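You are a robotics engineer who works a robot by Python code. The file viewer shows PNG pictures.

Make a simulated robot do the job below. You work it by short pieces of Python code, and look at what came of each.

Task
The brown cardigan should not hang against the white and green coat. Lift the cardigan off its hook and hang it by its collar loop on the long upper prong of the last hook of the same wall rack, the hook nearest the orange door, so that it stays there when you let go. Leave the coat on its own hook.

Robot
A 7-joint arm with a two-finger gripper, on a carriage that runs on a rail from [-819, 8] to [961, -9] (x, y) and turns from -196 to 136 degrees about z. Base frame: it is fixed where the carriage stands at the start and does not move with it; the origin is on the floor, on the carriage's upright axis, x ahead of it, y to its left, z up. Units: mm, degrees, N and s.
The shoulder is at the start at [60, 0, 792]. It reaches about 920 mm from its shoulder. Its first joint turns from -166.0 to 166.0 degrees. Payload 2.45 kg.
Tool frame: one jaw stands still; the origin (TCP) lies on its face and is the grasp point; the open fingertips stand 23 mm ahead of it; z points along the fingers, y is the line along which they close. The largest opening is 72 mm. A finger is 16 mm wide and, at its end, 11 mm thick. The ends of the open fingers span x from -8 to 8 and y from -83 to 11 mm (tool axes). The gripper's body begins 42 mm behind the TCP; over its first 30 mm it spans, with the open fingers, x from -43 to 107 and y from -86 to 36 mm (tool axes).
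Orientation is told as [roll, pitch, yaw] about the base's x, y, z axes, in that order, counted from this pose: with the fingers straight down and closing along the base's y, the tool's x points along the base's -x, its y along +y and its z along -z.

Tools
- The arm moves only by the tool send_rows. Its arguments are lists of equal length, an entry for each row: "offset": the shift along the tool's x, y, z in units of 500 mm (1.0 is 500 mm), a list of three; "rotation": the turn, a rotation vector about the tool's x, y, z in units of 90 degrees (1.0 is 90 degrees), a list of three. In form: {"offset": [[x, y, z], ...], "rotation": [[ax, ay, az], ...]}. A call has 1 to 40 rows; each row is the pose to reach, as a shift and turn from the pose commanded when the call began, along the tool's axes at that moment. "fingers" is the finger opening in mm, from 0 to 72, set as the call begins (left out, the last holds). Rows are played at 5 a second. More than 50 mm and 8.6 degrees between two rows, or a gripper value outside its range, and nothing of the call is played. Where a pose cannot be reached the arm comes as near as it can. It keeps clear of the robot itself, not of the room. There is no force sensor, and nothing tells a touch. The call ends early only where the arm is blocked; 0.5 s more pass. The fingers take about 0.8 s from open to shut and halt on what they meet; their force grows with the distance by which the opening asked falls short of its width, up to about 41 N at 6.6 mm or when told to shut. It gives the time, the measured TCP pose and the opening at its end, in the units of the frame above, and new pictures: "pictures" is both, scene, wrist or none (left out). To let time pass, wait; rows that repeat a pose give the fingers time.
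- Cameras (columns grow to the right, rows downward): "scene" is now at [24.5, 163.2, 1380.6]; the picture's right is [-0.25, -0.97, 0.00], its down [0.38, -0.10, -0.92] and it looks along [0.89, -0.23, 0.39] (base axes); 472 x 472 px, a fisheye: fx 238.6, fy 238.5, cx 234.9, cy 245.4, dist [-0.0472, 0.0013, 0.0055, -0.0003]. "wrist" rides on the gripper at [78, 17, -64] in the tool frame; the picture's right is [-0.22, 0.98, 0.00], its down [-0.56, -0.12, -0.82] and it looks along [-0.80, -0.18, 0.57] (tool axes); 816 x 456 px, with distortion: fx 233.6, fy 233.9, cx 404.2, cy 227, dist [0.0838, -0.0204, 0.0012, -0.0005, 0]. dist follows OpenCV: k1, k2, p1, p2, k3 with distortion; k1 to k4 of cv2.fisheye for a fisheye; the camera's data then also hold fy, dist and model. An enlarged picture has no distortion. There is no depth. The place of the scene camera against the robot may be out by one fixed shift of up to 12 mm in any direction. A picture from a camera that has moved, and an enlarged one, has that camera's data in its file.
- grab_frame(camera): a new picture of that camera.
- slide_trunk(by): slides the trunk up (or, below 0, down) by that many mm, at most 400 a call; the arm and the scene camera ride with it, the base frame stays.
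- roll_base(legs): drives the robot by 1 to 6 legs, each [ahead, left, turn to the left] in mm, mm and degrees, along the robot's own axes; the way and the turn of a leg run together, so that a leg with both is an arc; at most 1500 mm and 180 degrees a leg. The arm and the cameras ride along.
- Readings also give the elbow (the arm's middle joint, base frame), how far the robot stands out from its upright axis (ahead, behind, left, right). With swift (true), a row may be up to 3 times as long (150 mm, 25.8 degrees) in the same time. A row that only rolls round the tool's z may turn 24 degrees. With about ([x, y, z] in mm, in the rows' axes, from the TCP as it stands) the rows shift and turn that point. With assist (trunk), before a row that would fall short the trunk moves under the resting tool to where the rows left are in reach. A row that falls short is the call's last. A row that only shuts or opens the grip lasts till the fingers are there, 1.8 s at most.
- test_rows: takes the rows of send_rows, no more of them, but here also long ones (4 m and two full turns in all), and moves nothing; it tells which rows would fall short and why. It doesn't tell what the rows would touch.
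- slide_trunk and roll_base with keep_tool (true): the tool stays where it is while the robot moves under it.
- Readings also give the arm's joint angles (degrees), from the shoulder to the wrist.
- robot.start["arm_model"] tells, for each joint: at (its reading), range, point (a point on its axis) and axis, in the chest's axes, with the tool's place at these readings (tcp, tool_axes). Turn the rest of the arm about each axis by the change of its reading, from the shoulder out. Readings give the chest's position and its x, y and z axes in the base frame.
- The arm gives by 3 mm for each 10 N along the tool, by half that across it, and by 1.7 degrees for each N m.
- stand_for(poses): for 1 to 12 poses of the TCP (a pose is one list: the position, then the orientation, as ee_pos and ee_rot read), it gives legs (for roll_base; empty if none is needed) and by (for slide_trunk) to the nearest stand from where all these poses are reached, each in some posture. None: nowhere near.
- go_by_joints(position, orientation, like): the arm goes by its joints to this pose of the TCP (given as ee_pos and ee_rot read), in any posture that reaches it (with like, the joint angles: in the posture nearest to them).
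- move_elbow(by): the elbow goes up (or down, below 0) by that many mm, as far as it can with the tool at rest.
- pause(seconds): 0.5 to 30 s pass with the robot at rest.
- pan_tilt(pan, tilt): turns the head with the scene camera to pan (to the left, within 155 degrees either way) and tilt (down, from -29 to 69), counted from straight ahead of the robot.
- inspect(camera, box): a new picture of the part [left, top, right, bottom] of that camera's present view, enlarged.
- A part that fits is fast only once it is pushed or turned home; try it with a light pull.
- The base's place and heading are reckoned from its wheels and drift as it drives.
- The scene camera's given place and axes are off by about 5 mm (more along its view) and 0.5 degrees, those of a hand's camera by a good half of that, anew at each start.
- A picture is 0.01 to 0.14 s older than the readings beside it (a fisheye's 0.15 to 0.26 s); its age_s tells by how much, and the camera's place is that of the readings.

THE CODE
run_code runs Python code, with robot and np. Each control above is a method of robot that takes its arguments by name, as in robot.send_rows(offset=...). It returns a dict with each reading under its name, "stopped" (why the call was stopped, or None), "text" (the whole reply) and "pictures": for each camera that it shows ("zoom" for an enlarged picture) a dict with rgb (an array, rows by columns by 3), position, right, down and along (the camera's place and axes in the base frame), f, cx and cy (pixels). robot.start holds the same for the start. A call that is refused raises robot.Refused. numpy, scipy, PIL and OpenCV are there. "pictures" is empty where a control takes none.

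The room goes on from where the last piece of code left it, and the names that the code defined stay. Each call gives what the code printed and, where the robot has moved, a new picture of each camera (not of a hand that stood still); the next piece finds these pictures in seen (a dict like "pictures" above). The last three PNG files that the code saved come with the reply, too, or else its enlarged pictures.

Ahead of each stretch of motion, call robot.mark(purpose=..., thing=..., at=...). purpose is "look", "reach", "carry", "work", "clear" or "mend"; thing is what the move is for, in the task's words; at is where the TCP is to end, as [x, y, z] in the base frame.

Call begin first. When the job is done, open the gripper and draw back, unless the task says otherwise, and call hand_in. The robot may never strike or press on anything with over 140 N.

Request:
begin()

```text
The code runs in /workdir/runs/start0.
time: 0.0
ee_pos: [440.3, -174.7, 999.5]
ee_rot: [0.0, 0.0, 0.0]
finger_gap: 72.2
joint angles: [14.8, 8.0, -11.6, 90.2, -28.5, 98.5, -56.6]
elbow: [146.2, -31.2, 1189.9]
trunk travel left (down, up): [-275.0, 315.0]
robot x, y, heading: [-0.8, 0.9, -0.1]
stands out: [1172.0, 1030.0, 228.0, 262.0]
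chest position: [-0.6, -0.0, 792.8]
chest axes: [[1.0, 0.0, 0.0], [0.0, 1.0, 0.0], [0.0, 0.0, 1.0]]
head pan, tilt: [-14.2, -23.2]
at 0 s; pictures: scene, wrist
```

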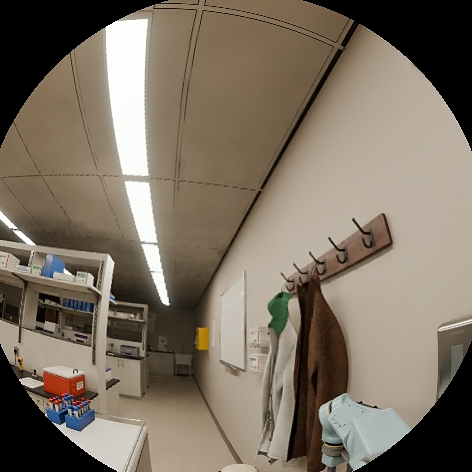

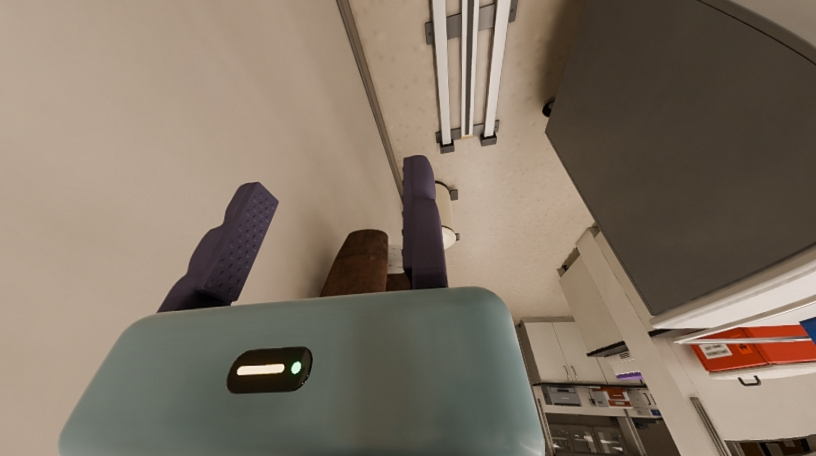

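```python
print({k:v for k,v in robot.start.items() if k not in ('pictures','text')})
for k,p in robot.start['pictures'].items(): print(k,{a:b for a,b in p.items() if a!='rgb'})
r=robot.inspect(camera='scene',box=[260,200,400,340])
z0=r['pictures']['zoom']; print({a:b for a,b in z0.items() if a!='rgb'}, z0['rgb'].shape)
r=robot.inspect(camera='scene',box=[270,250,340,320])
z1=r['pictures']['zoom']
r=robot.inspect(camera='scene',box=[220,260,400,470])
z2=r['pictures']['zoom']
```

```text
{'stopped': None, 'time': 0.0, 'ee_pos': [440.3, -174.7, 999.5], 'ee_rot': [0.0, 0.0, 0.0], 'finger_gap': 72.2, 'joint angles': [14.8, 8.0, -11.6, 90.2, -28.5, 98.5, -56.6], 'elbow': [146.2, -31.2, 1189.9], 'trunk travel left (down, up)': [-275.0, 315.0], 'robot x, y, heading': [-0.8, 0.9, -0.1], 'stands out': [1172.0, 1030.0, 228.0, 262.0], 'chest position': [-0.6, -0.0, 792.8], 'chest axes': [[1.0, 0.0, 0.0], [0.0, 1.0, 0.0], [0.0, 0.0, 1.0]], 'head pan, tilt': [-14.2, -23.2], 'arm_model': {'at': [14.76, 7.98, -11.56, 90.17, -28.53, 98.53, -56.58], 'range': [[-164.0, 164.0], [-84.0, 118.0], [-147.0, 147.0], [2.0, 147.0], [-164.0, 164.0], [-164.0, 164.0], [-172.0, 172.0]], 'point': [[60.0, 0.0, -168.4], [60.0, 0.0, 0.0], [76.3, -4.3, 120.6], [148.5, -31.2, 396.7], [245.7, -78.3, 420.2], [441.1, -175.5, 389.6], [441.1, -175.5, 319.6]], 'axis': [[0.0, 0.0, -1.0], [0.2547, 0.967, 0.0], [0.1343, -0.0353, 0.9903], [0.4415, 0.8968, -0.0278], [0.8868, -0.4408, -0.1389], [0.7228, 0.4769, -0.5001], [0.0001, 0.0, -1.0]], 'slides': [False, False, False, False, False, False, False], 'tcp': [441.1, -175.5, 208.0], 'tool_axes': [[-1.0, 0.0, -0.0001], [0.0, 1.0, 0.0], [0.0001, 0.0, -1.0]]}}
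scene {'position': array([  24.5,  163.2, 1380.6]), 'right': array([-0.2455, -0.9694,  0.    ]), 'down': array([ 0.3818, -0.0967, -0.9192]), 'along': array([ 0.8911, -0.2256,  0.3938]), 'f': 238.6, 'cx': 234.9, 'cy': 245.4, 'fy': 238.5, 'dist': array([-0.0472,  0.0013,  0.0055, -0.0003]), 'model': 'fisheye', 'age_s': 0.159}
wrist {'position': array([ 365. , -158.8, 1063.7]), 'right': array([2.168e-01, 9.762e-01, 2.000e-04]), 'down': array([ 0.56  , -0.1246,  0.8191]), 'along': array([ 0.7996, -0.1774, -0.5737]), 'f': 233.6, 'cx': 404.2, 'cy': 227.0, 'fy': 233.9, 'dist': array([ 0.0838, -0.0204,  0.0012, -0.0005,  0.    ]), 'model': 'radial', 'age_s': 0.025}
{'position': array([  24.5,  163.2, 1380.6]), 'right': array([-0.2455, -0.9694,  0.    ]), 'down': array([ 0.3818, -0.0967, -0.9192]), 'along': array([ 0.8911, -0.2256,  0.3938]), 'f': 570.7, 'cx': -60.8, 'cy': 151.6, 'age_s': 0.159} (472, 472, 3)
at 0 s; pictures: 002_zoom.png, 003_zoom.png, 004_zoom.png
```

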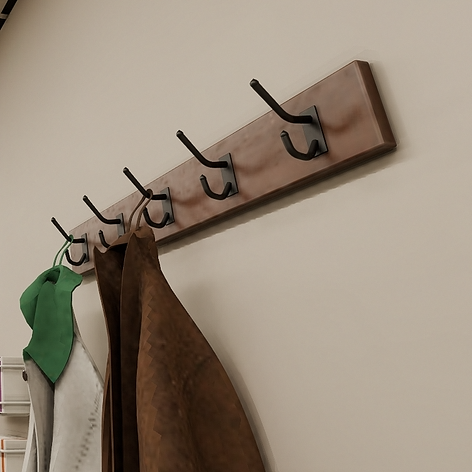

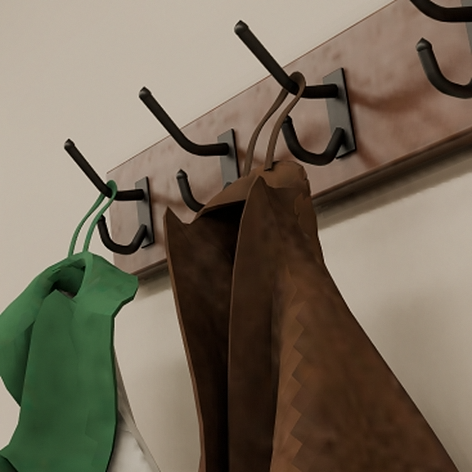

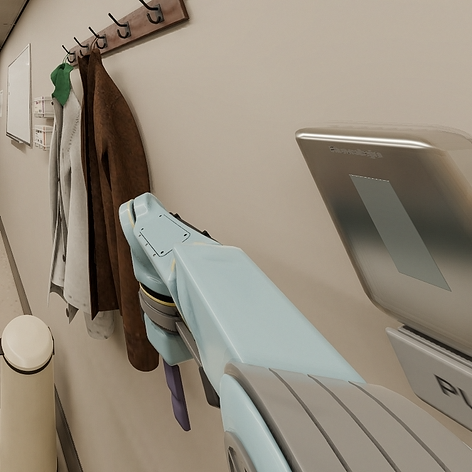

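```python
from PIL import Image
import cv2
S0=robot.start['pictures']['scene']
robot.mark(purpose='look',thing='orange door and wall rack',at=[440,-175,1000])
r=robot.pan_tilt(pan=-75,tilt=-5)
S1=r['pictures']['scene']; print(r['text']); print({a:b for a,b in S1.items() if a!='rgb'})
```

```text
time: 1.7
ee_pos: [440.3, -174.8, 999.5]
ee_rot: [0.0, 0.0, 0.0]
finger_gap: 72.2
joint angles: [14.8, 8.0, -11.6, 90.2, -28.5, 98.5, -56.6]
elbow: [146.2, -31.2, 1189.9]
trunk travel left (down, up): [-275.0, 315.0]
robot x, y, heading: [-0.8, 0.9, -0.1]
stands out: [1172.0, 1030.0, 219.0, 262.0]
chest position: [-0.6, -0.0, 792.8]
chest axes: [[1.0, 0.0, 0.0], [0.0, 1.0, 0.0], [0.0, 0.0, 1.0]]
head pan, tilt: [-74.9, -5.0]
{'position': array([ -33.2,   85.2, 1350.2]), 'right': array([-0.9654, -0.2606,  0.    ]), 'down': array([ 0.0229, -0.0847, -0.9961]), 'along': array([ 0.2596, -0.9617,  0.0878]), 'f': 238.6, 'cx': 234.9, 'cy': 245.4, 'fy': 238.5, 'dist': array([-0.0472,  0.0013,  0.0055, -0.0003]), 'model': 'fisheye', 'age_s': 0.161}
at 2 s; pictures: scene, wrist
```

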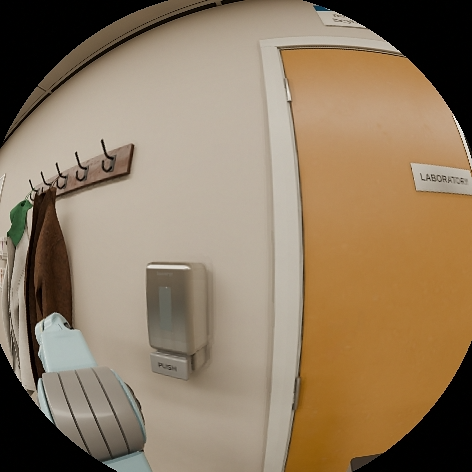

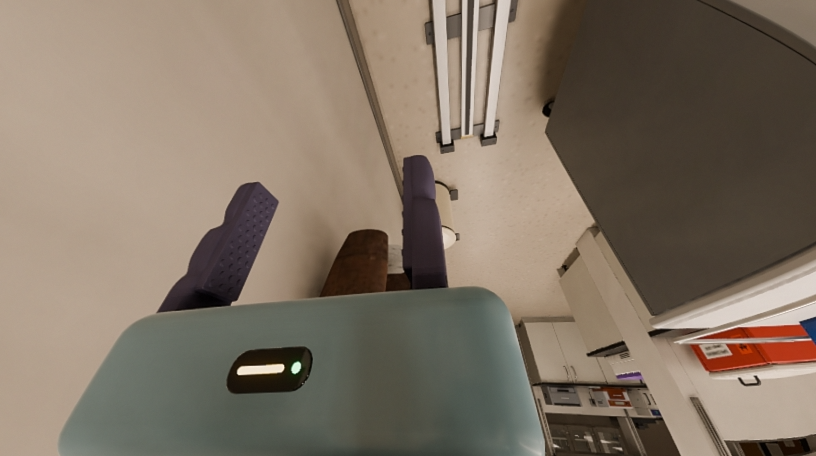

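```python
def ray(p,u,v):
    if p.get('model')=='fisheye':
        K=np.array([[p['f'],0,p['cx']],[0,p['fy'],p['cy']],[0,0,1]])
        x,y=cv2.fisheye.undistortPoints(np.array([[[u,v]]],float),K,np.array(p['dist'],float))[0,0]
    elif p.get('model')=='radial':
        K=np.array([[p['f'],0,p['cx']],[0,p['fy'],p['cy']],[0,0,1]])
        x,y=cv2.undistortPointsIter(np.array([[[u,v]]],float),K,np.array(p['dist'],float),None,None,(3,100,1e-9))[0,0]
    else:
        x=(u-p['cx'])/p['f']; y=(v-p['cy'])/p.get('fy',p['f'])
    d=x*np.array(p['right'])+y*np.array(p['down'])+np.array(p['along'])
    return np.array(p['position'],float), d/np.linalg.norm(d)
def proj(p,P):
    q=np.array(P,float)-p['position']
    c=np.array([q@p['right'],q@p['down'],q@p['along']])
    if p.get('model')=='fisheye':
        K=np.array([[p['f'],0,p['cx']],[0,p['fy'],p['cy']],[0,0,1]])
        return cv2.fisheye.projectPoints(c.reshape(1,1,3),np.zeros(3),np.zeros(3),K,np.array(p['dist'],float))[0][0,0]
    if p.get('model')=='radial':
        K=np.array([[p['f'],0,p['cx']],[0,p['fy'],p['cy']],[0,0,1]])
        return cv2.projectPoints(c.reshape(1,1,3),np.zeros(3),np.zeros(3),K,np.array(p['dist'],float))[0][0,0]
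    return np.array([p['f']*c[0]/c[2]+p['cx'],p.get('fy',p['f'])*c[1]/c[2]+p['cy']])
def tri(obs):
    A=np.zeros((3,3));b=np.zeros(3);R=[]
    for p,u,v in obs:
        o,d=ray(p,u,v);M=np.eye(3)-np.outer(d,d);A+=M;b+=M@o;R.append((o,d))
    P=np.linalg.solve(A,b)
    return P,[round(float(np.linalg.norm(np.cross(P-o,d))),1) for o,d in R]
def info(p): return {a:b for a,b in p.items() if a!='rgb'}
np.set_printoptions(precision=1,suppress=True)
r=robot.inspect(camera='scene',box=[20,125,140,245])
z3=r['pictures']['zoom']; print(info(z3))
r=robot.inspect(camera='scene',box=[20,150,80,210])
z4=r['pictures']['zoom']
```

```text
{'position': array([ -33.2,   85.2, 1350.2]), 'right': array([-1. , -0.3,  0. ]), 'down': array([ 0. , -0.1, -1. ]), 'along': array([ 0.3, -1. ,  0.1]), 'f': 388.9, 'cx': 636.6, 'cy': 414.6, 'age_s': 0.161}
at 2 s; pictures: 007_zoom.png, 008_zoom.png
```

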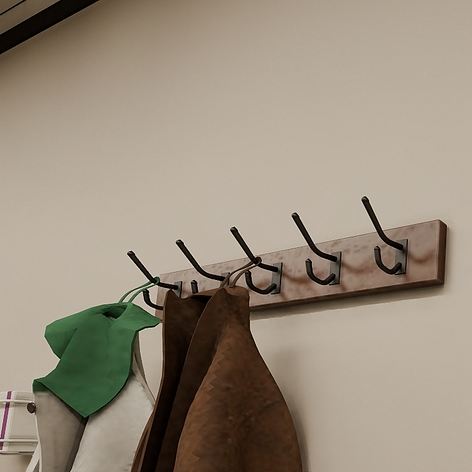

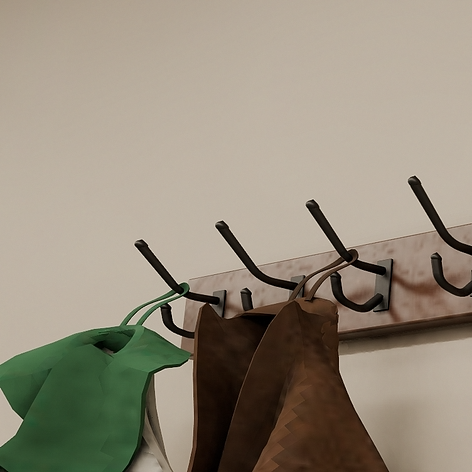

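```python
np.set_printoptions(precision=3,suppress=True)
t0=[(53,219),(85,198),(125.5,170),(179.5,133),(253.5,82)]
t3=[(129.5,253),(178.5,241.5),(233,229),(294.5,214.5),(364.5,198.5)]
for a,b in zip(t0,t3):
    print(tri([(z0,*a),(z3,*b)]), ray(z0,*a)[1])
```

```text
(array([1067.947, -342.922, 1716.197]), [0.1, 0.1]) [ 0.864 -0.419  0.278]
(array([ 921.936, -339.542, 1714.931]), [1.1, 1.1]) [ 0.83  -0.465  0.308]
(array([ 783.202, -339.469, 1717.031]), [0.8, 0.8]) [ 0.782 -0.518  0.346]
(array([ 637.826, -335.957, 1716.616]), [0.7, 0.7]) [ 0.714 -0.581  0.39 ]
(array([ 498.824, -337.024, 1719.508]), [0.5, 0.5]) [ 0.618 -0.651  0.441]
at 2 s; pictures: none, as the robot has not moved
```

```python
robot.mark(purpose='reach',thing='brown cardigan',at=[440,-175,1305])
r=robot.slide_trunk(by=305); print(r['text'])
r=robot.pan_tilt(pan=-36,tilt=3)
S2=r['pictures']['scene']; print(r['text']); print(info(S2))
def zoom(P,half,cam='scene',ref=None):
    p=ref if ref is not None else robot.grab_frame(camera=cam)['pictures'][cam]
    u,v=proj(p,P)
    return robot.inspect(camera=cam,box=[int(u-half),int(v-half),int(u+half),int(v+half)])['pictures']['zoom']
z5=zoom([783,-380,1660],39,ref=S2)
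z6=zoom([499,-380,1680],39,ref=S2)
z7=zoom([783,-380,1450],120,ref=S2)
```

```text
time: 5.9
ee_pos: [441.2, -175.3, 1304.1]
ee_rot: [0.0, 0.0, 0.0]
finger_gap: 72.2
joint angles: [14.8, 7.9, -11.5, 89.9, -28.8, 99.0, -56.8]
elbow: [148.8, -30.1, 1489.4]
trunk travel left (down, up): [-580.0, 10.0]
robot x, y, heading: [-0.8, 0.9, -0.1]
stands out: [1172.0, 1030.0, 219.0, 261.0]
chest position: [0.2, -0.7, 1093.8]
chest axes: [[1.0, 0.0, 0.0], [0.0, 1.0, 0.0], [0.0, 0.0, 1.0]]
head pan, tilt: [-74.9, -5.0]
time: 7.4
ee_pos: [441.2, -175.3, 1304.5]
ee_rot: [0.0, 0.0, 0.0]
finger_gap: 72.2
joint angles: [14.8, 7.9, -11.5, 89.8, -28.8, 99.1, -56.8]
elbow: [148.8, -30.1, 1489.4]
trunk travel left (down, up): [-580.0, 10.0]
robot x, y, heading: [-0.8, 0.9, -0.1]
stands out: [1172.0, 1030.0, 221.0, 262.0]
chest position: [0.2, -0.7, 1093.8]
chest axes: [[1.0, 0.0, 0.0], [0.0, 1.0, 0.0], [0.0, 0.0, 1.0]]
head pan, tilt: [-35.9, 3.0]
{'position': array([  26.4,  122. , 1637.6]), 'right': array([-0.587, -0.809,  0.   ]), 'down': array([-0.042,  0.03 , -0.999]), 'along': array([ 0.808, -0.586, -0.052]), 'f': 238.6, 'cx': 234.9, 'cy': 245.4, 'fy': 238.5, 'dist': array([-0.047,  0.001,  0.005, -0.   ]), 'model': 'fisheye', 'age_s': 0.171}
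at 7 s; pictures: scene, wrist, 011_zoom.png, 012_zoom.png, 013_zoom.png
```

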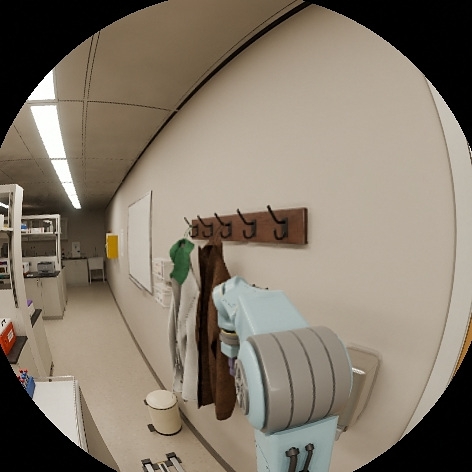

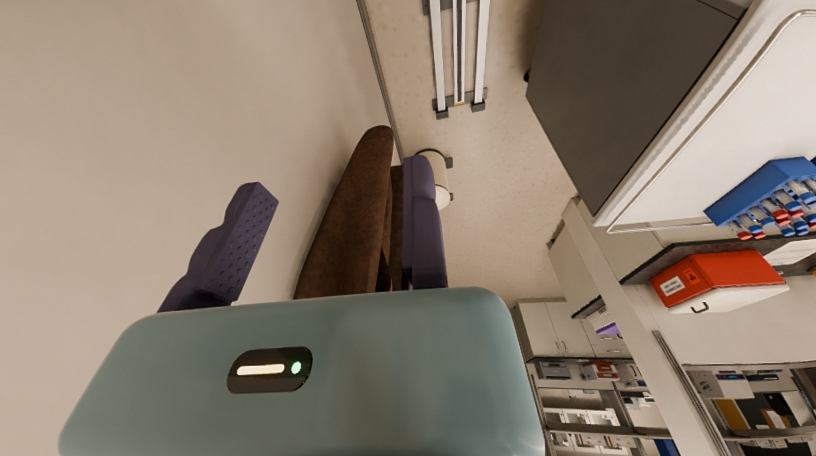

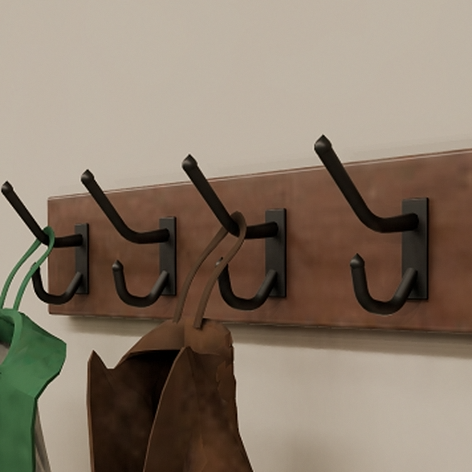

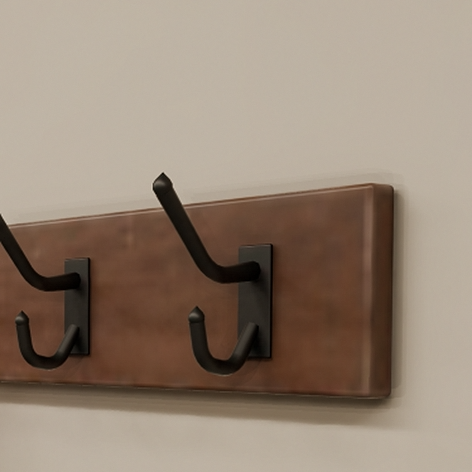

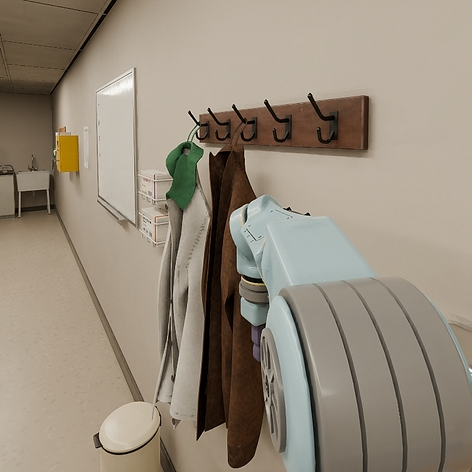

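```python
def up(p,name,box=None,s=3,pts=None):
    im=p['rgb']
    if box is None: box=[0,0,im.shape[1],im.shape[0]]
    l,t,r_,b=box
    c=cv2.resize(np.ascontiguousarray(im[t:b,l:r_]),None,fx=s,fy=s,interpolation=cv2.INTER_CUBIC)
    c=np.clip(255*(c/255.)**0.7,0,255).astype(np.uint8)
    for u in range((l//20+1)*20,r_,20):
        X=int((u-l+.5)*s); cv2.line(c,(X,0),(X,8),(255,255,0),1); cv2.putText(c,str(u),(X-12,20),0,0.35,(255,255,0),1)
    for v in range((t//20+1)*20,b,20):
        Y=int((v-t+.5)*s); cv2.line(c,(0,Y),(8,Y),(255,255,0),1); cv2.putText(c,str(v),(10,Y+4),0,0.35,(255,255,0),1)
    if pts is not None:
        for P in pts:
            u,v=proj(p,P); cv2.circle(c,(int((u-l+.5)*s),int((v-t+.5)*s)),2,(0,255,255),-1)
    Image.fromarray(c).save(name)
up(z5,'a.png',[120,130,320,380],4)
up(z1,'b.png',[180,0,380,250],4)
up(z4,'c.png',[220,170,420,370],4)
print('tip3',tri([(z5,189,161),(z1,241,27),(z4,311,204)]))
print('tip4',tri([(z5,322,143),(z0,179.5,133),(z4,413,181)]))
print('tip5',tri([(z6,162,182),(z0,253.5,82),(z3,364.5,198.5)]))
```

```text
tip3 (array([ 767.179, -329.551, 1709.487]), [1.3, 0.6, 1.8])
tip4 (array([ 627.37 , -327.713, 1709.651]), [1.3, 0.7, 1.7])
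tip5 (array([ 485.858, -324.439, 1709.835]), [1.2, 1.0, 2.0])
at 7 s; pictures: a.png, b.png, c.png
```

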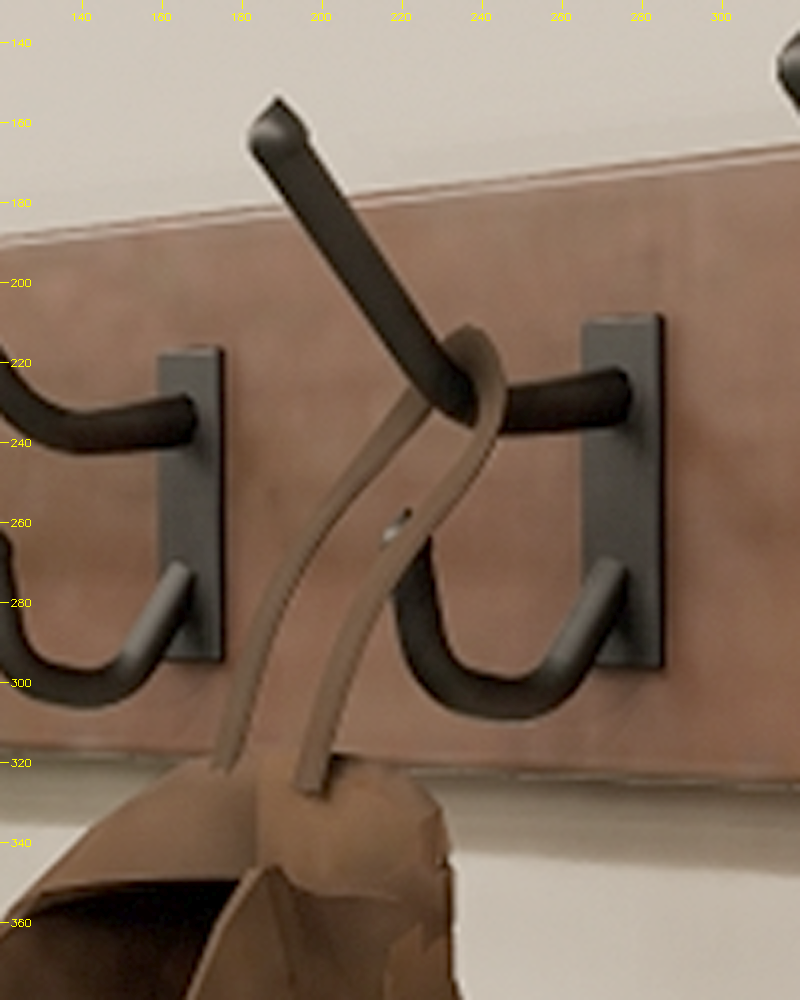

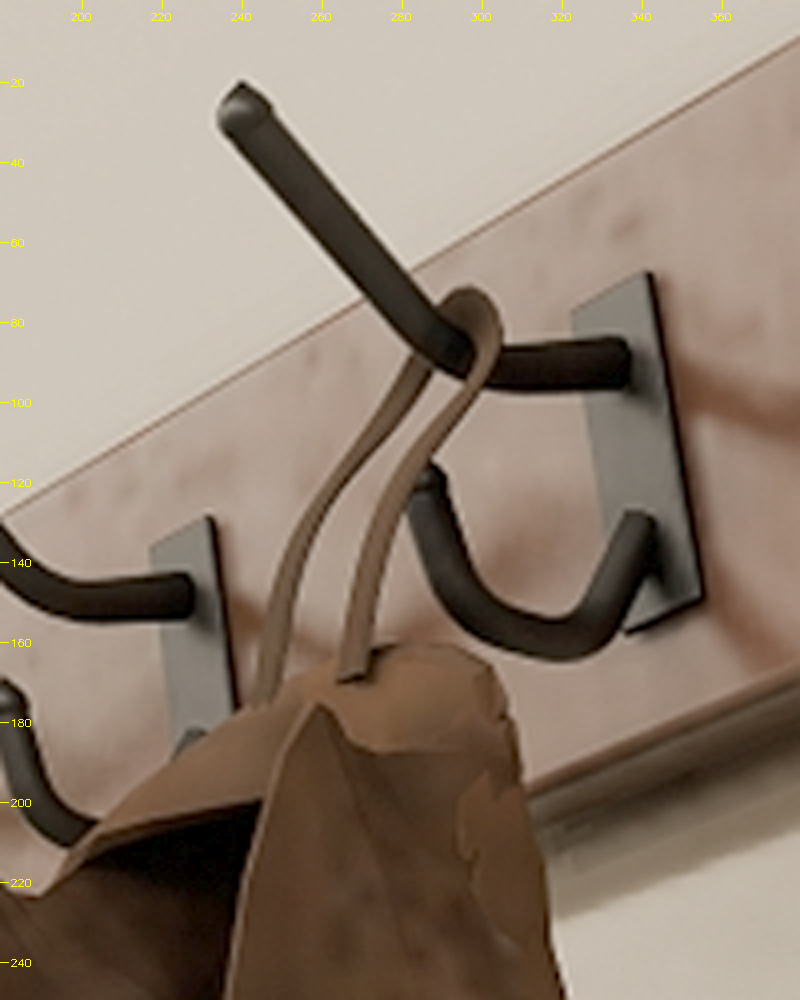

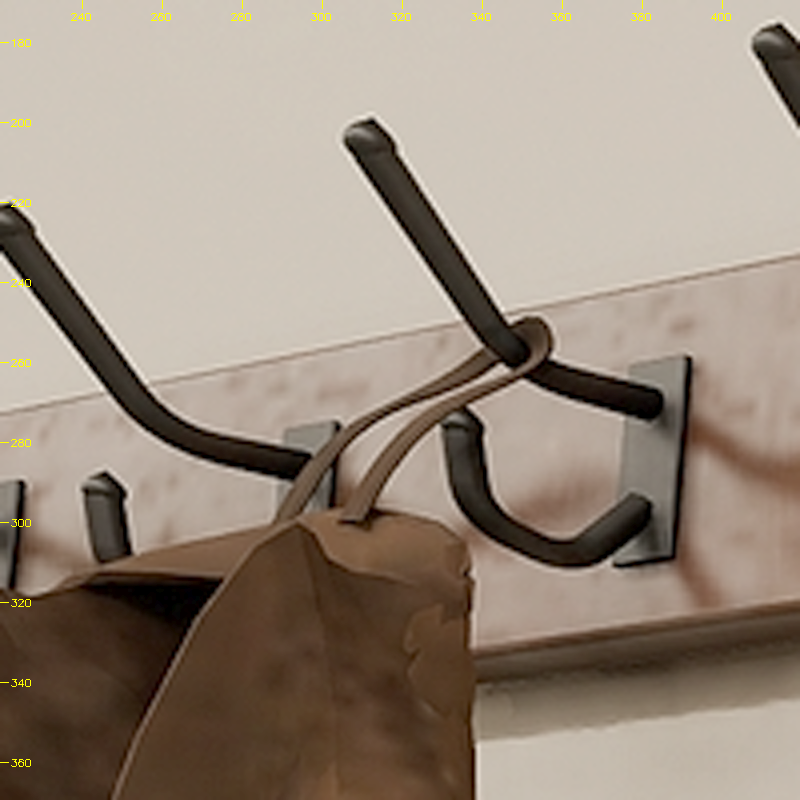

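```python
np.set_printoptions(precision=1,suppress=True)
pts={'tip':[(189,161),(241,27),(311,204)],
'apex':[(236,212),(296,72),(352,250)],
'nearfoot':[(197,327),(268,169),(308,299)],
'farfoot':[(175,321),(246,176),(290,299)],
'lowtip':[(222,262),(287,119),(335,275)],
'root':[(273,228),(334,90),(382,270)],
'plateTR':[(285,208),(342,67),(392,258)],
'plateBR':[(285,296),(355,149),(389,309)],
'collarcorner':[(186,346),(259,176),(294,301)],
}
for k,v in pts.items(): print(k,tri([(z5,*v[0]),(z1,*v[1])]),tri([(z5,*v[0]),(z1,*v[1]),(z4,*v[2])]))
```

```text
tip (array([ 765.4, -327.4, 1708.8]), [0.3, 0.3]) (array([ 767.2, -329.6, 1709.5]), [1.3, 0.6, 1.8])
apex (array([ 760.2, -359.3, 1678.1]), [1.1, 1.1]) (array([ 764.1, -363.3, 1679. ]), [2.3, 0.7, 2.2])
nearfoot (array([ 749.9, -322.8, 1607.2]), [0.1, 0.1]) (array([ 750. , -324.3, 1607.7]), [1.4, 1.3, 2.7])
farfoot (array([ 777.6, -324.1, 1610. ]), [0.3, 0.3]) (array([ 776.5, -324.9, 1610.6]), [1.6, 1.2, 2.7])
lowtip (array([ 765.7, -351.8, 1646.9]), [0.6, 0.6]) (array([ 766.8, -353.5, 1647.3]), [1.5, 0.2, 1.6])
root (array([ 762.7, -388.6, 1668.8]), [0.5, 0.5]) (array([ 764.1, -390.9, 1669.5]), [1.7, 0.6, 2.2])
plateTR (array([ 751.7, -389.7, 1681.2]), [0.1, 0.1]) (array([ 753. , -392.1, 1682. ]), [1.5, 1.0, 2.4])
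plateBR (array([ 752. , -389.6, 1625.5]), [0.1, 0.1]) (array([ 754.1, -393.1, 1626.2]), [1.7, 1.6, 3.1])
collarcorner (array([ 732.4, -304.2, 1596.8]), [0.1, 0.1]) (array([ 734.2, -306.6, 1597.3]), [1.1, 1.1, 2.1])
at 7 s; pictures: none, as the robot has not moved
```

```python
from scipy.spatial.transform import Rotation as Rot, Slerp
R0=np.diag([-1.,1,-1])
def Rof(rpy): return Rot.from_euler('xyz',rpy,degrees=True).as_matrix()@R0
def rpyof(R): return Rot.from_matrix(R@R0.T).as_euler('xyz',degrees=True)
def Rwall(down=0,yaw=0):
    R=np.array([[0,0,1],[-1,0,0],[0,-1,0]],float).T
    return Rot.from_euler('z',yaw,degrees=True).as_matrix()@Rot.from_euler('x',down,degrees=True).as_matrix()@R
print(Rwall(15)[:,2], rpyof(Rwall(0)), rpyof(Rwall(10)))
cur={'p':np.array(r['ee_pos']) if 'ee_pos' in r else None}
cur={'p':np.array([441.2,-175.3,1304.5]),'R':Rof([0,0,0])}
def rows(poses):
    off=[(cur['R'].T@(np.array(p)-cur['p'])/500).tolist() for p,R in poses]
    rot=[(Rot.from_matrix(cur['R'].T@R).as_rotvec(degrees=True)/90).tolist() for p,R in poses]
    return dict(offset=off,rotation=rot)
def line(p1,R1,n,ease=True):
    sl=Slerp([0,1],Rot.from_matrix([cur['R'],R1])); out=[]
    for i in range(1,n+1):
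        t=i/n
        s=(0.5*t+0.5*(3*t*t-2*t**3)) if ease else t
        out.append((cur['p']+s*(np.array(p1)-cur['p']),sl(min(s,1)).as_matrix()))
    return out
def go(poses,**kw):
    res=robot.send_rows(**rows(poses),**kw)
    if res['stopped'] is None:
        cur['p']=np.array(poses[-1][0],float);cur['R']=poses[-1][1]
    else:
        print('STOPPED',res['stopped']); cur['p']=np.array(res['ee_pos']);cur['R']=Rof(res['ee_rot'])
    print({k:res[k] for k in ('time','ee_pos','ee_rot','finger_gap','joint angles','elbow','chest position')})
    return res
path=line([345,-225,1640],Rwall(5),19)
print(robot.test_rows(**rows(path))['text'])
for P in ([345,-322,1635],[345,-270,1700],[345,-270,1740]):
    print(P,robot.test_rows(**rows(path+[(P,Rwall(5))]))['text'])
print(robot.stand_for(poses=[[765,-322,1635,*rpyof(Rwall(5))],[765,-270,1710,*rpyof(Rwall(5))],[486,-270,1710,*rpyof(Rwall(5))],[486,-322,1635,*rpyof(Rwall(5))]])['text'])
```

```text
solution.py:74: UserWarning: Gimbal lock detected. Setting third angle to zero since it is not possible to uniquely determine all angles.
[ 0.  -1.  -0.3] [-90.  90.   0.] [ 0. 80. 90.]
every row is in reach
[345, -322, 1635] every row is in reach
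[345, -270, 1700] every row is in reach
[345, -270, 1740] every row is in reach
legs: [[534.5, -5.3, 0.0]]
by: 0.0
at 7 s; pictures: scene, wrist
```

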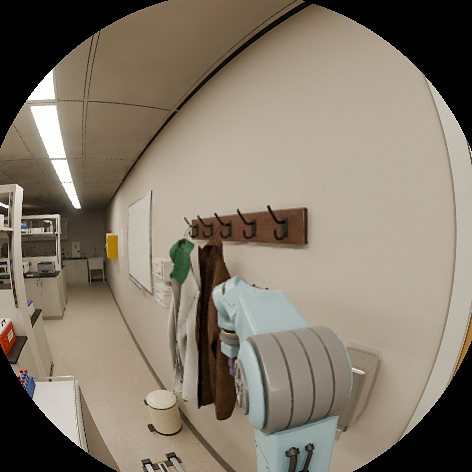

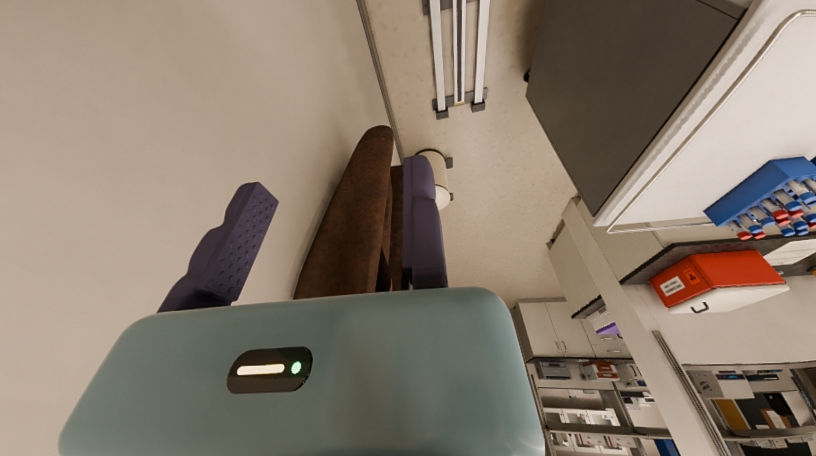

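```python
import warnings; warnings.filterwarnings('ignore')
AM=robot.start['arm_model']
def fk(q):
    R=np.eye(3);t=np.zeros(3);P=[];A=[]
    for i in range(7):
        p=R@np.array(AM['point'][i])+t;a=R@np.array(AM['axis'][i]);a/=np.linalg.norm(a)
        P.append(p);A.append(a)
        Q=Rot.from_rotvec(a*np.radians(q[i]-AM['at'][i])).as_matrix()
        R=Q@R;t=Q@(t-p)+p
    return R@np.array(AM['tcp'])+t,R@np.array(AM['tool_axes']).T,np.array(P),np.array(A)
def ik(q,p,R,chest):
    q=np.array(q,float)
    for _ in range(60):
        t,Rr,P,A=fk(q)
        e=np.r_[(p-chest-t)/300,Rot.from_matrix(R@Rr.T).as_rotvec()]
        J=np.vstack([np.cross(A,t-P).T/300,A.T])
        q+=np.degrees(J.T@np.linalg.solve(J@J.T+1e-4*np.eye(6),e))*0.6
    return q,np.linalg.norm(e)
q=[14.8,7.9,-11.5,89.8,-28.8,99.1,-56.8];ch=np.array([0,0,1094.])
for p,R in path[1::2]+[path[-1],(np.array([345,-322,1635.]),Rwall(5)),(np.array([345,-270,1700.]),Rwall(5))]:
    q,e=ik(q,p,R,ch);t,Rr,P,A=fk(q);print(p,q,round(e,4),P[3]+ch,P[5]+ch)
```

```text
[ 434.7 -178.7 1327.3] [ 13.6   8.3 -10.9  85.5 -38.6 107.2 -63.3] 0.0 [ 151.3  -29.6 1490.2] [ 448.2 -164.  1507.8]
[ 425.6 -183.4 1359. ] [ 11.8   8.7 -10.3  80.3 -52.4 117.5 -74. ] 0.0 [ 155.2  -26.9 1489.5] [ 455.3 -146.8 1534.4]
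[ 414.6 -189.  1397.1] [  9.1   8.9 -10.1  75.2 -69.2 128.1 -88.9] 0.0 [ 158.1  -22.5 1489. ] [ 459.4 -125.  1561. ]
[ 402.5 -195.3 1439.3] [   5.5    8.6  -10.8   71.4  -86.5  135.6 -105.5] 0.0 [ 156.6  -16.5 1489.7] [ 457.2 -101.  1584.6]
[ 389.9 -201.8 1483.3] [   1.7    7.2  -11.7   69.7 -100.6  137.2 -119.7] 0.0 [ 147.7  -10.4 1492. ] [ 446.7  -78.3 1603.7]
[ 377.5 -208.2 1526.7] [  -0.9    4.7  -11.6   69.9 -109.7  132.7 -129.3] 0.0 [ 130.8   -6.5 1495.4] [ 428.   -60.2 1618.9]
[ 365.9 -214.2 1567.1] [  -2.2    1.5  -10.7   71.2 -114.4  124.4 -135.5] 0.0 [ 108.7   -5.2 1498.7] [ 403.6  -48.6 1631.5]
[ 355.8 -219.4 1602.3] [  -2.8   -1.7  -10.1   72.7 -116.1  114.9 -139.7] 0.0 [  85.9   -5.4 1500.8] [ 377.4  -43.6 1642.5]
[ 347.9 -223.5 1629.8] [  -3.3   -4.4  -10.3   73.6 -116.   106.1 -142.9] 0.0 [  66.9   -6.4 1501.5] [ 354.1  -43.4 1652. ]
[ 345. -225. 1640.] [  -3.5   -5.4  -10.5   73.8 -115.7  102.7 -144.1] 0.0 [  59.8   -7.  1501.6] [ 345.   -44.1 1655.8]
[ 345. -322. 1635.] [   1.5   -1.6  -23.8   70.8  -99.2   80.8 -137.6] 0.0 [  83.7  -16.  1500.6] [ 345.  -141.1 1650.8]
[ 345. -270. 1700.] [  -1.2    2.6  -20.6   52.4 -101.6   93.1 -155.4] 0.0 [ 114.7  -12.2 1497.8] [ 345.   -89.1 1715.8]
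at 7 s; pictures: none, as the robot has not moved
```

```python
for X in (260,300,345,380):
  for dn in (0,10):
    q=[14.8,7.9,-11.5,89.8,-28.8,99.1,-56.8]
    for p,R in line([X,-225,1640],Rwall(dn),19): q,e=ik(q,p,R,ch)
    s=[q.round()]
    for p in ([X,-322,1635],[X,-265,1700],[X,-250,1730]):
        q,e=ik(q,np.array(p,float),Rwall(dn),ch); s.append(q.round())
    print(X,dn,*s)
```

```text
260 0 [  -3.  -18.   -8.   87. -122.  101. -142.] [  -8.  -15.  -28.   85. -114.   83. -134.] [  -6.  -12.  -18.   70. -115.   93. -150.] [  -6.   -9.  -17.   61. -114.   96. -157.]
260 10 [  -0.  -15.   -8.   79. -113.  105. -150.] [  -5.  -12.  -27.   76. -101.   86. -145.] [  -3.   -8.  -19.   59. -105.   99. -162.] [  -2.   -3.  -18.   47. -104.  103. -171.]
300 0 [  -4.  -13.  -10.   84. -122.  101. -141.] [  -6.  -10.  -28.   81. -110.   81. -132.] [  -6.   -7.  -20.   65. -112.   92. -149.] [  -6.   -3.  -19.   55. -111.   95. -157.]
300 10 [  -2.  -10.   -9.   75. -113.  106. -149.] [  -1.   -7.  -26.   72.  -97.   84. -144.] [  -2.   -2.  -20.   54. -102.   99. -161.] [  -2.    3.  -21.   40. -100.  103. -172.]
345 0 [  -5.   -7.  -11.   78. -120.  101. -140.] [  -1.   -3.  -25.   75. -106.   79. -131.] [  -4.    0.  -21.   59. -108.   91. -149.] [  -4.    4.  -21.   47. -106.   93. -158.]
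345 10 [  -2.   -4.  -10.   69. -111.  105. -149.] [   4.    0.  -23.   66.  -93.   84. -144.] [   1.    5.  -20.   45.  -98.   99. -163.] [   4.   13.  -22.   25.  -94.  105. -178.]
380 0 [  -5.   -2.  -13.   73. -119.  100. -139.] [   3.    2.  -22.   70. -103.   79. -132.] [  -1.    6.  -20.   52. -105.   90. -150.] [  -0.   11.  -20.   38. -102.   93. -161.]
380 10 [  -3.    1.  -11.   64. -110.  105. -149.] [   8.    5.  -19.   60.  -92.   85. -145.] [   4.   12.  -18.   36.  -96.  100. -167.] [  10.   26.  -61.    4.  -50.  110. -191.]
at 7 s; pictures: none, as the robot has not moved
```

```python
robot.mark(purpose='reach',thing='collar loop of the brown cardigan',at=[745,-245,1640])
res=go(line([330,-240,1640],Rwall(0),19),fingers=50,pictures='both')
S3=res['pictures']['scene'];W3=res['pictures']['wrist']
print(res['text'])
```

```text
{'time': 11.6, 'ee_pos': [329.3, -238.8, 1640.7], 'ee_rot': [37.0, 90.0, 127.0], 'finger_gap': 49.8, 'joint angles': [-2.9, -8.3, -11.8, 79.3, -118.4, 97.4, -138.7], 'elbow': [36.6, -5.7, 1499.4], 'chest position': [0.4, -0.7, 1093.8]}
time: 11.6
ee_pos: [329.3, -238.8, 1640.7]
ee_rot: [37.0, 90.0, 127.0]
finger_gap: 49.8
joint angles: [-2.9, -8.3, -11.8, 79.3, -118.4, 97.4, -138.7]
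elbow: [36.6, -5.7, 1499.4]
joints allow a turn about the tool's z of: [310.0, -30.0]
trunk travel left (down, up): [-580.0, 10.0]
robot x, y, heading: [-0.8, 0.9, -0.1]
stands out: [1172.0, 1030.0, 221.0, 263.0]
chest position: [0.4, -0.7, 1093.8]
chest axes: [[1.0, 0.0, -0.0002], [0.0, 1.0, 0.0], [0.0002, 0.0, 1.0]]
head pan, tilt: [-35.9, 3.0]
at 12 s; pictures: scene, wrist
```

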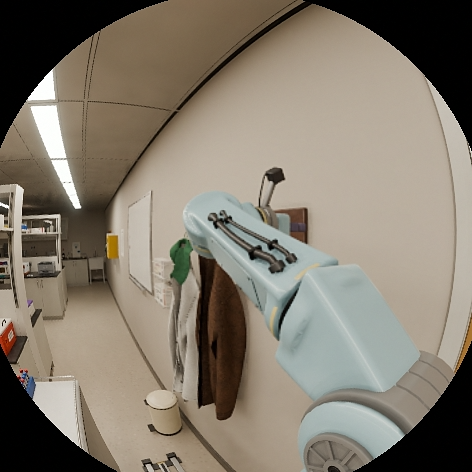

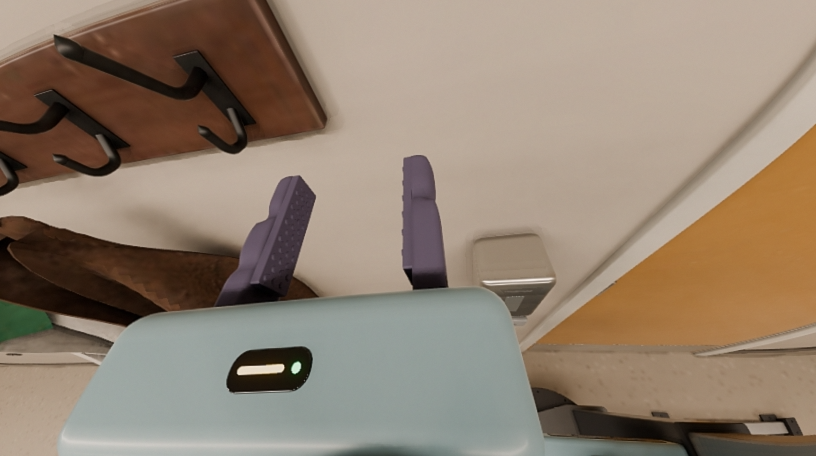

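```python
w3a=robot.inspect(camera='wrist',box=[30,10,290,170])['pictures']['zoom']
w3f=robot.inspect(camera='wrist',box=[240,140,480,300])['pictures']['zoom']
def sync(res):
    cur['p']=np.array(res['ee_pos'],float);cur['R']=Rof(res['ee_rot'])
res=robot.roll_base(legs=[[415,-3,0]]); print(res['text']); sync(res)
S4=res['pictures']['scene']
W4=robot.grab_frame(camera='wrist')['pictures']['wrist']
w4a=robot.inspect(camera='wrist',box=[270,0,510,180])['pictures']['zoom']
```

```text
time: 14.5
ee_pos: [743.4, -243.9, 1641.3]
ee_rot: [0.2, 90.0, 89.8]
finger_gap: 49.8
joint angles: [-2.9, -8.2, -11.8, 79.4, -118.4, 97.5, -138.6]
elbow: [455.6, -11.3, 1501.5]
trunk travel left (down, up): [-577.0, 13.0]
robot x, y, heading: [414.9, -2.9, -0.3]
stands out: [757.0, 1444.0, 221.0, 263.0]
chest position: [414.2, -2.9, 1094.0]
chest axes: [[1.0, -0.0046, 0.0001], [0.0046, 1.0, -0.0002], [-0.0001, 0.0002, 1.0]]
head pan, tilt: [-35.9, 3.0]
at 15 s; pictures: scene, wrist, 023_zoom.png, 024_zoom.png, 027_zoom.png
```

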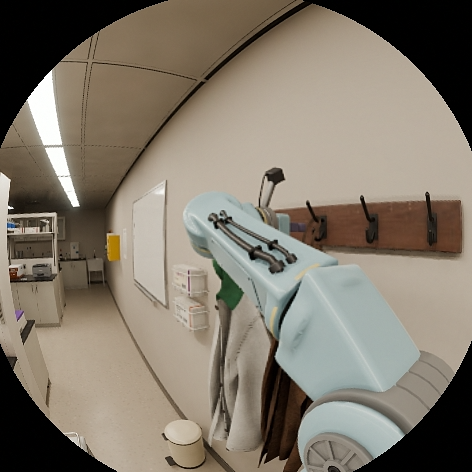

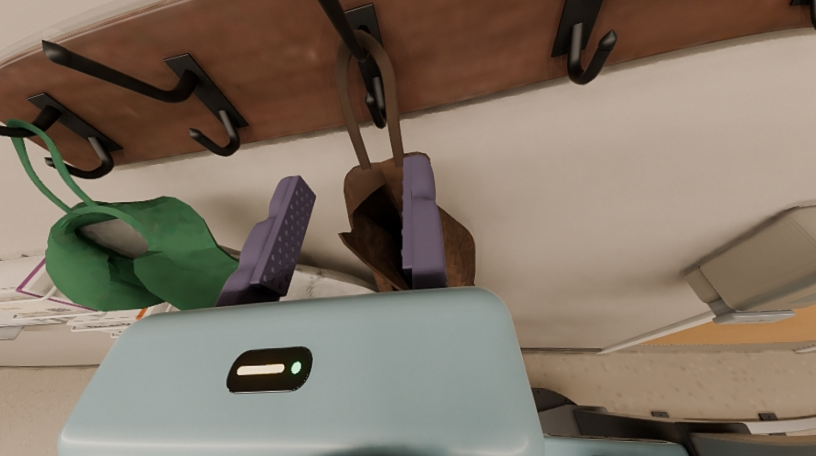

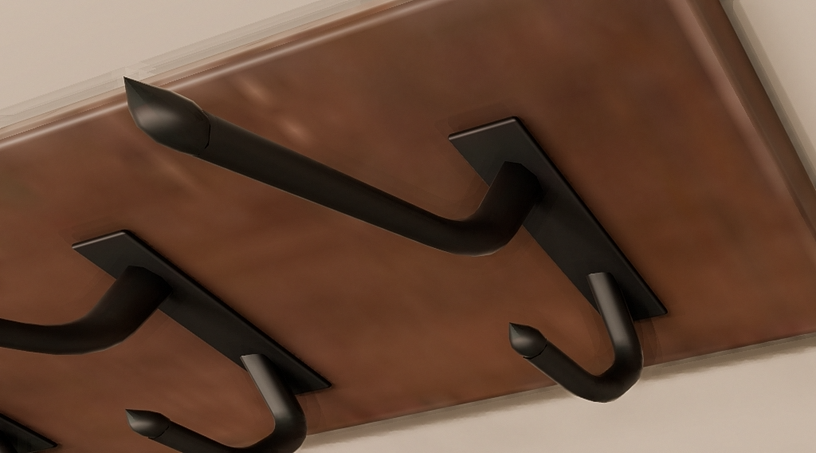

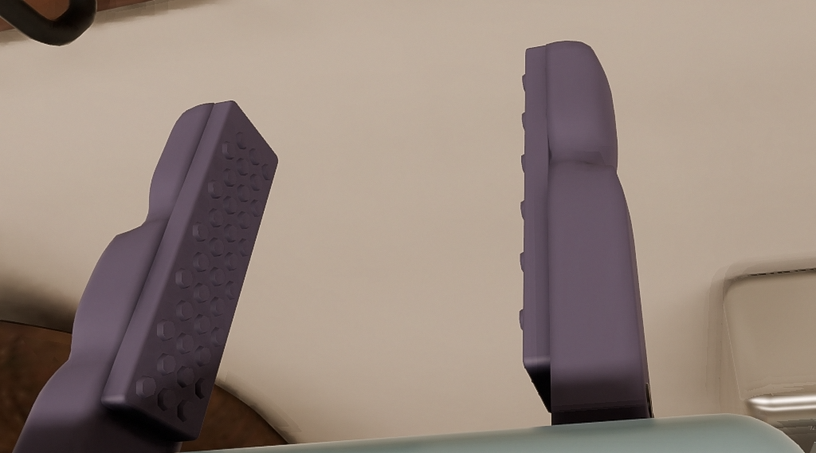

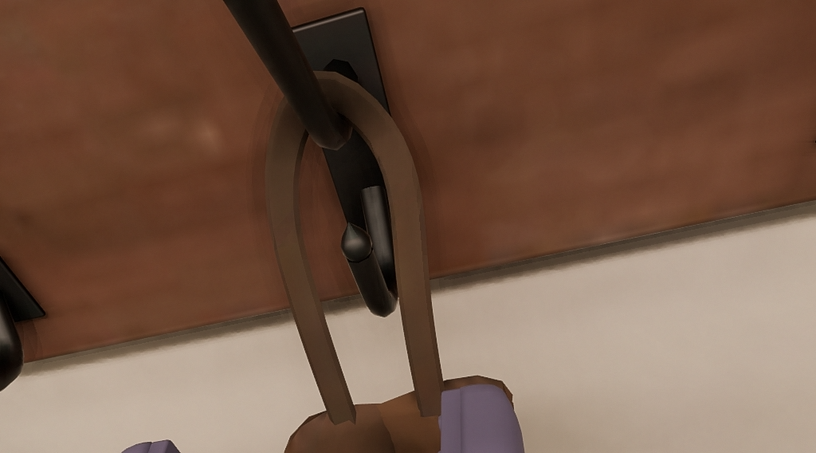

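```python
w4b=robot.inspect(camera='wrist',box=[20,20,280,180])['pictures']['zoom']
w4c=robot.inspect(camera='wrist',box=[500,0,680,100])['pictures']['zoom']
s4a=robot.inspect(camera='scene',box=[392,180,472,260])['pictures']['zoom']
s4b=robot.inspect(camera='scene',box=[270,180,390,270])['pictures']['zoom']
w4d=robot.inspect(camera='wrist',box=[290,120,520,300])['pictures']['zoom']
up(w4b,'a.png',None,1.5); up(s4a,'b.png',None,2); up(s4b,'c.png',None,2)
print(info(W4),info(S4))
```

```text
{'position': array([ 728.1, -180.2, 1717.9]), 'right': array([-1. ,  0. , -0.2]), 'down': array([ 0.1,  0.8, -0.6]), 'along': array([ 0.2, -0.6, -0.8]), 'f': 233.6, 'cx': 404.2, 'cy': 227.0, 'fy': 233.9, 'dist': array([ 0.1, -0. ,  0. , -0. ,  0. ]), 'model': 'radial', 'age_s': 0.018} {'position': array([ 441.4,  118.5, 1637.6]), 'right': array([-0.6, -0.8,  0. ]), 'down': array([-0.,  0., -1.]), 'along': array([ 0.8, -0.6, -0.1]), 'f': 238.6, 'cx': 234.9, 'cy': 245.4, 'fy': 238.5, 'dist': array([-0.,  0.,  0., -0.]), 'model': 'fisheye', 'age_s': 0.153}
at 15 s; pictures: a.png, b.png, c.png
```

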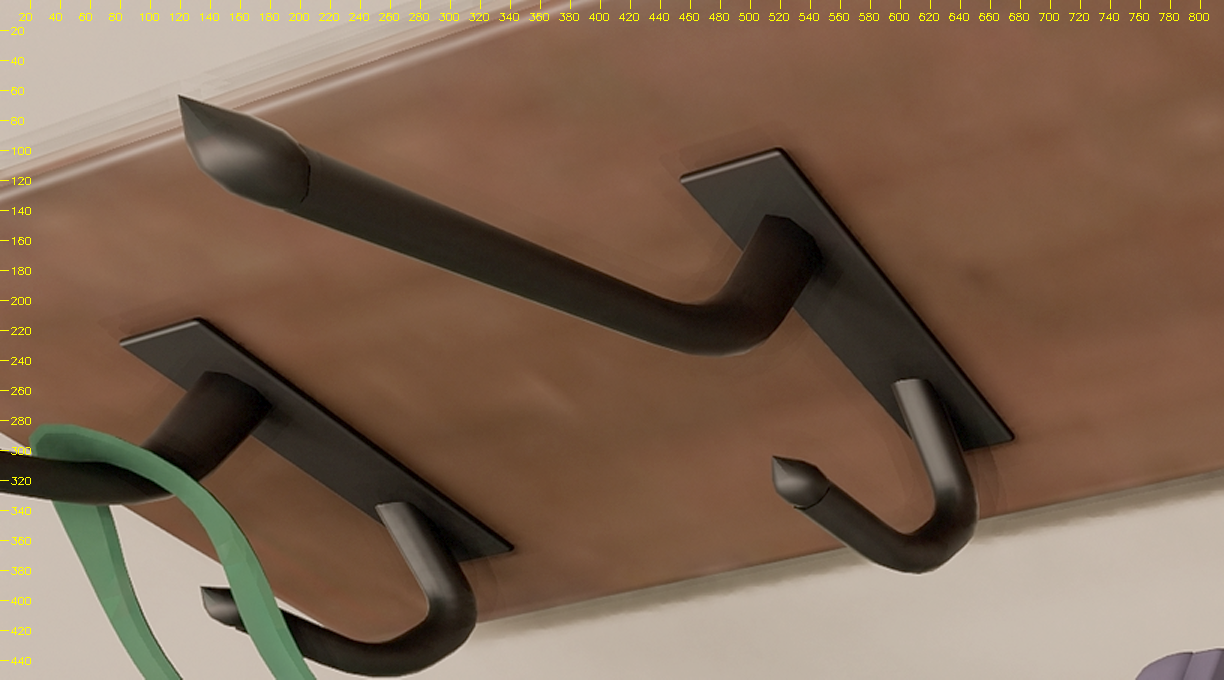

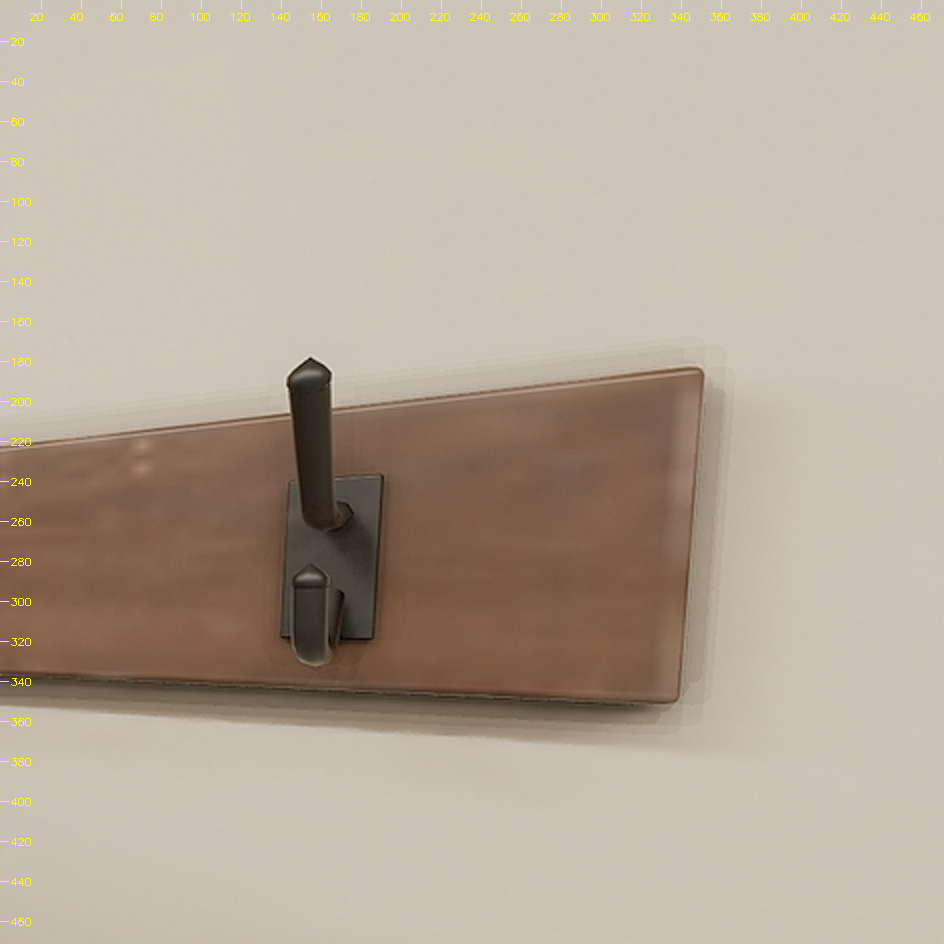

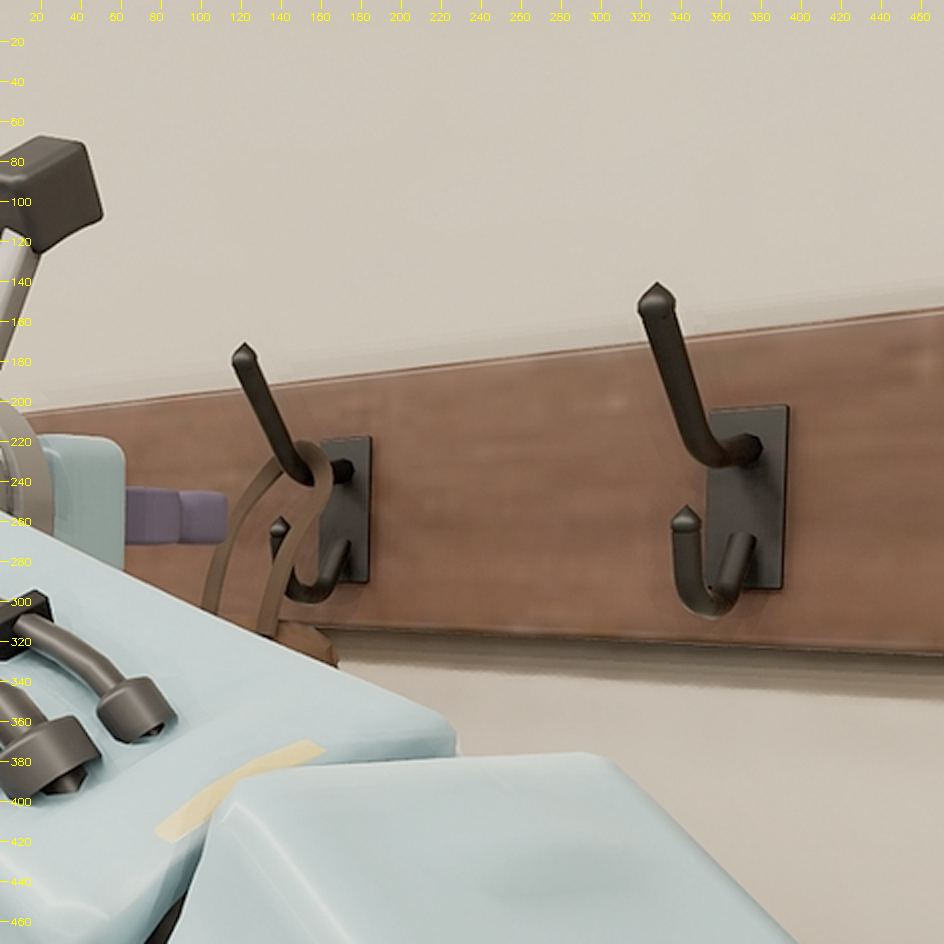

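```python
up(w4a,'a.png',[200,0,560,453],2.5); up(w4d,'b.png',None,1.5); up(w4c,'c.png',None,1.2)
```

```text
at 15 s; pictures: a.png, b.png, c.png
```

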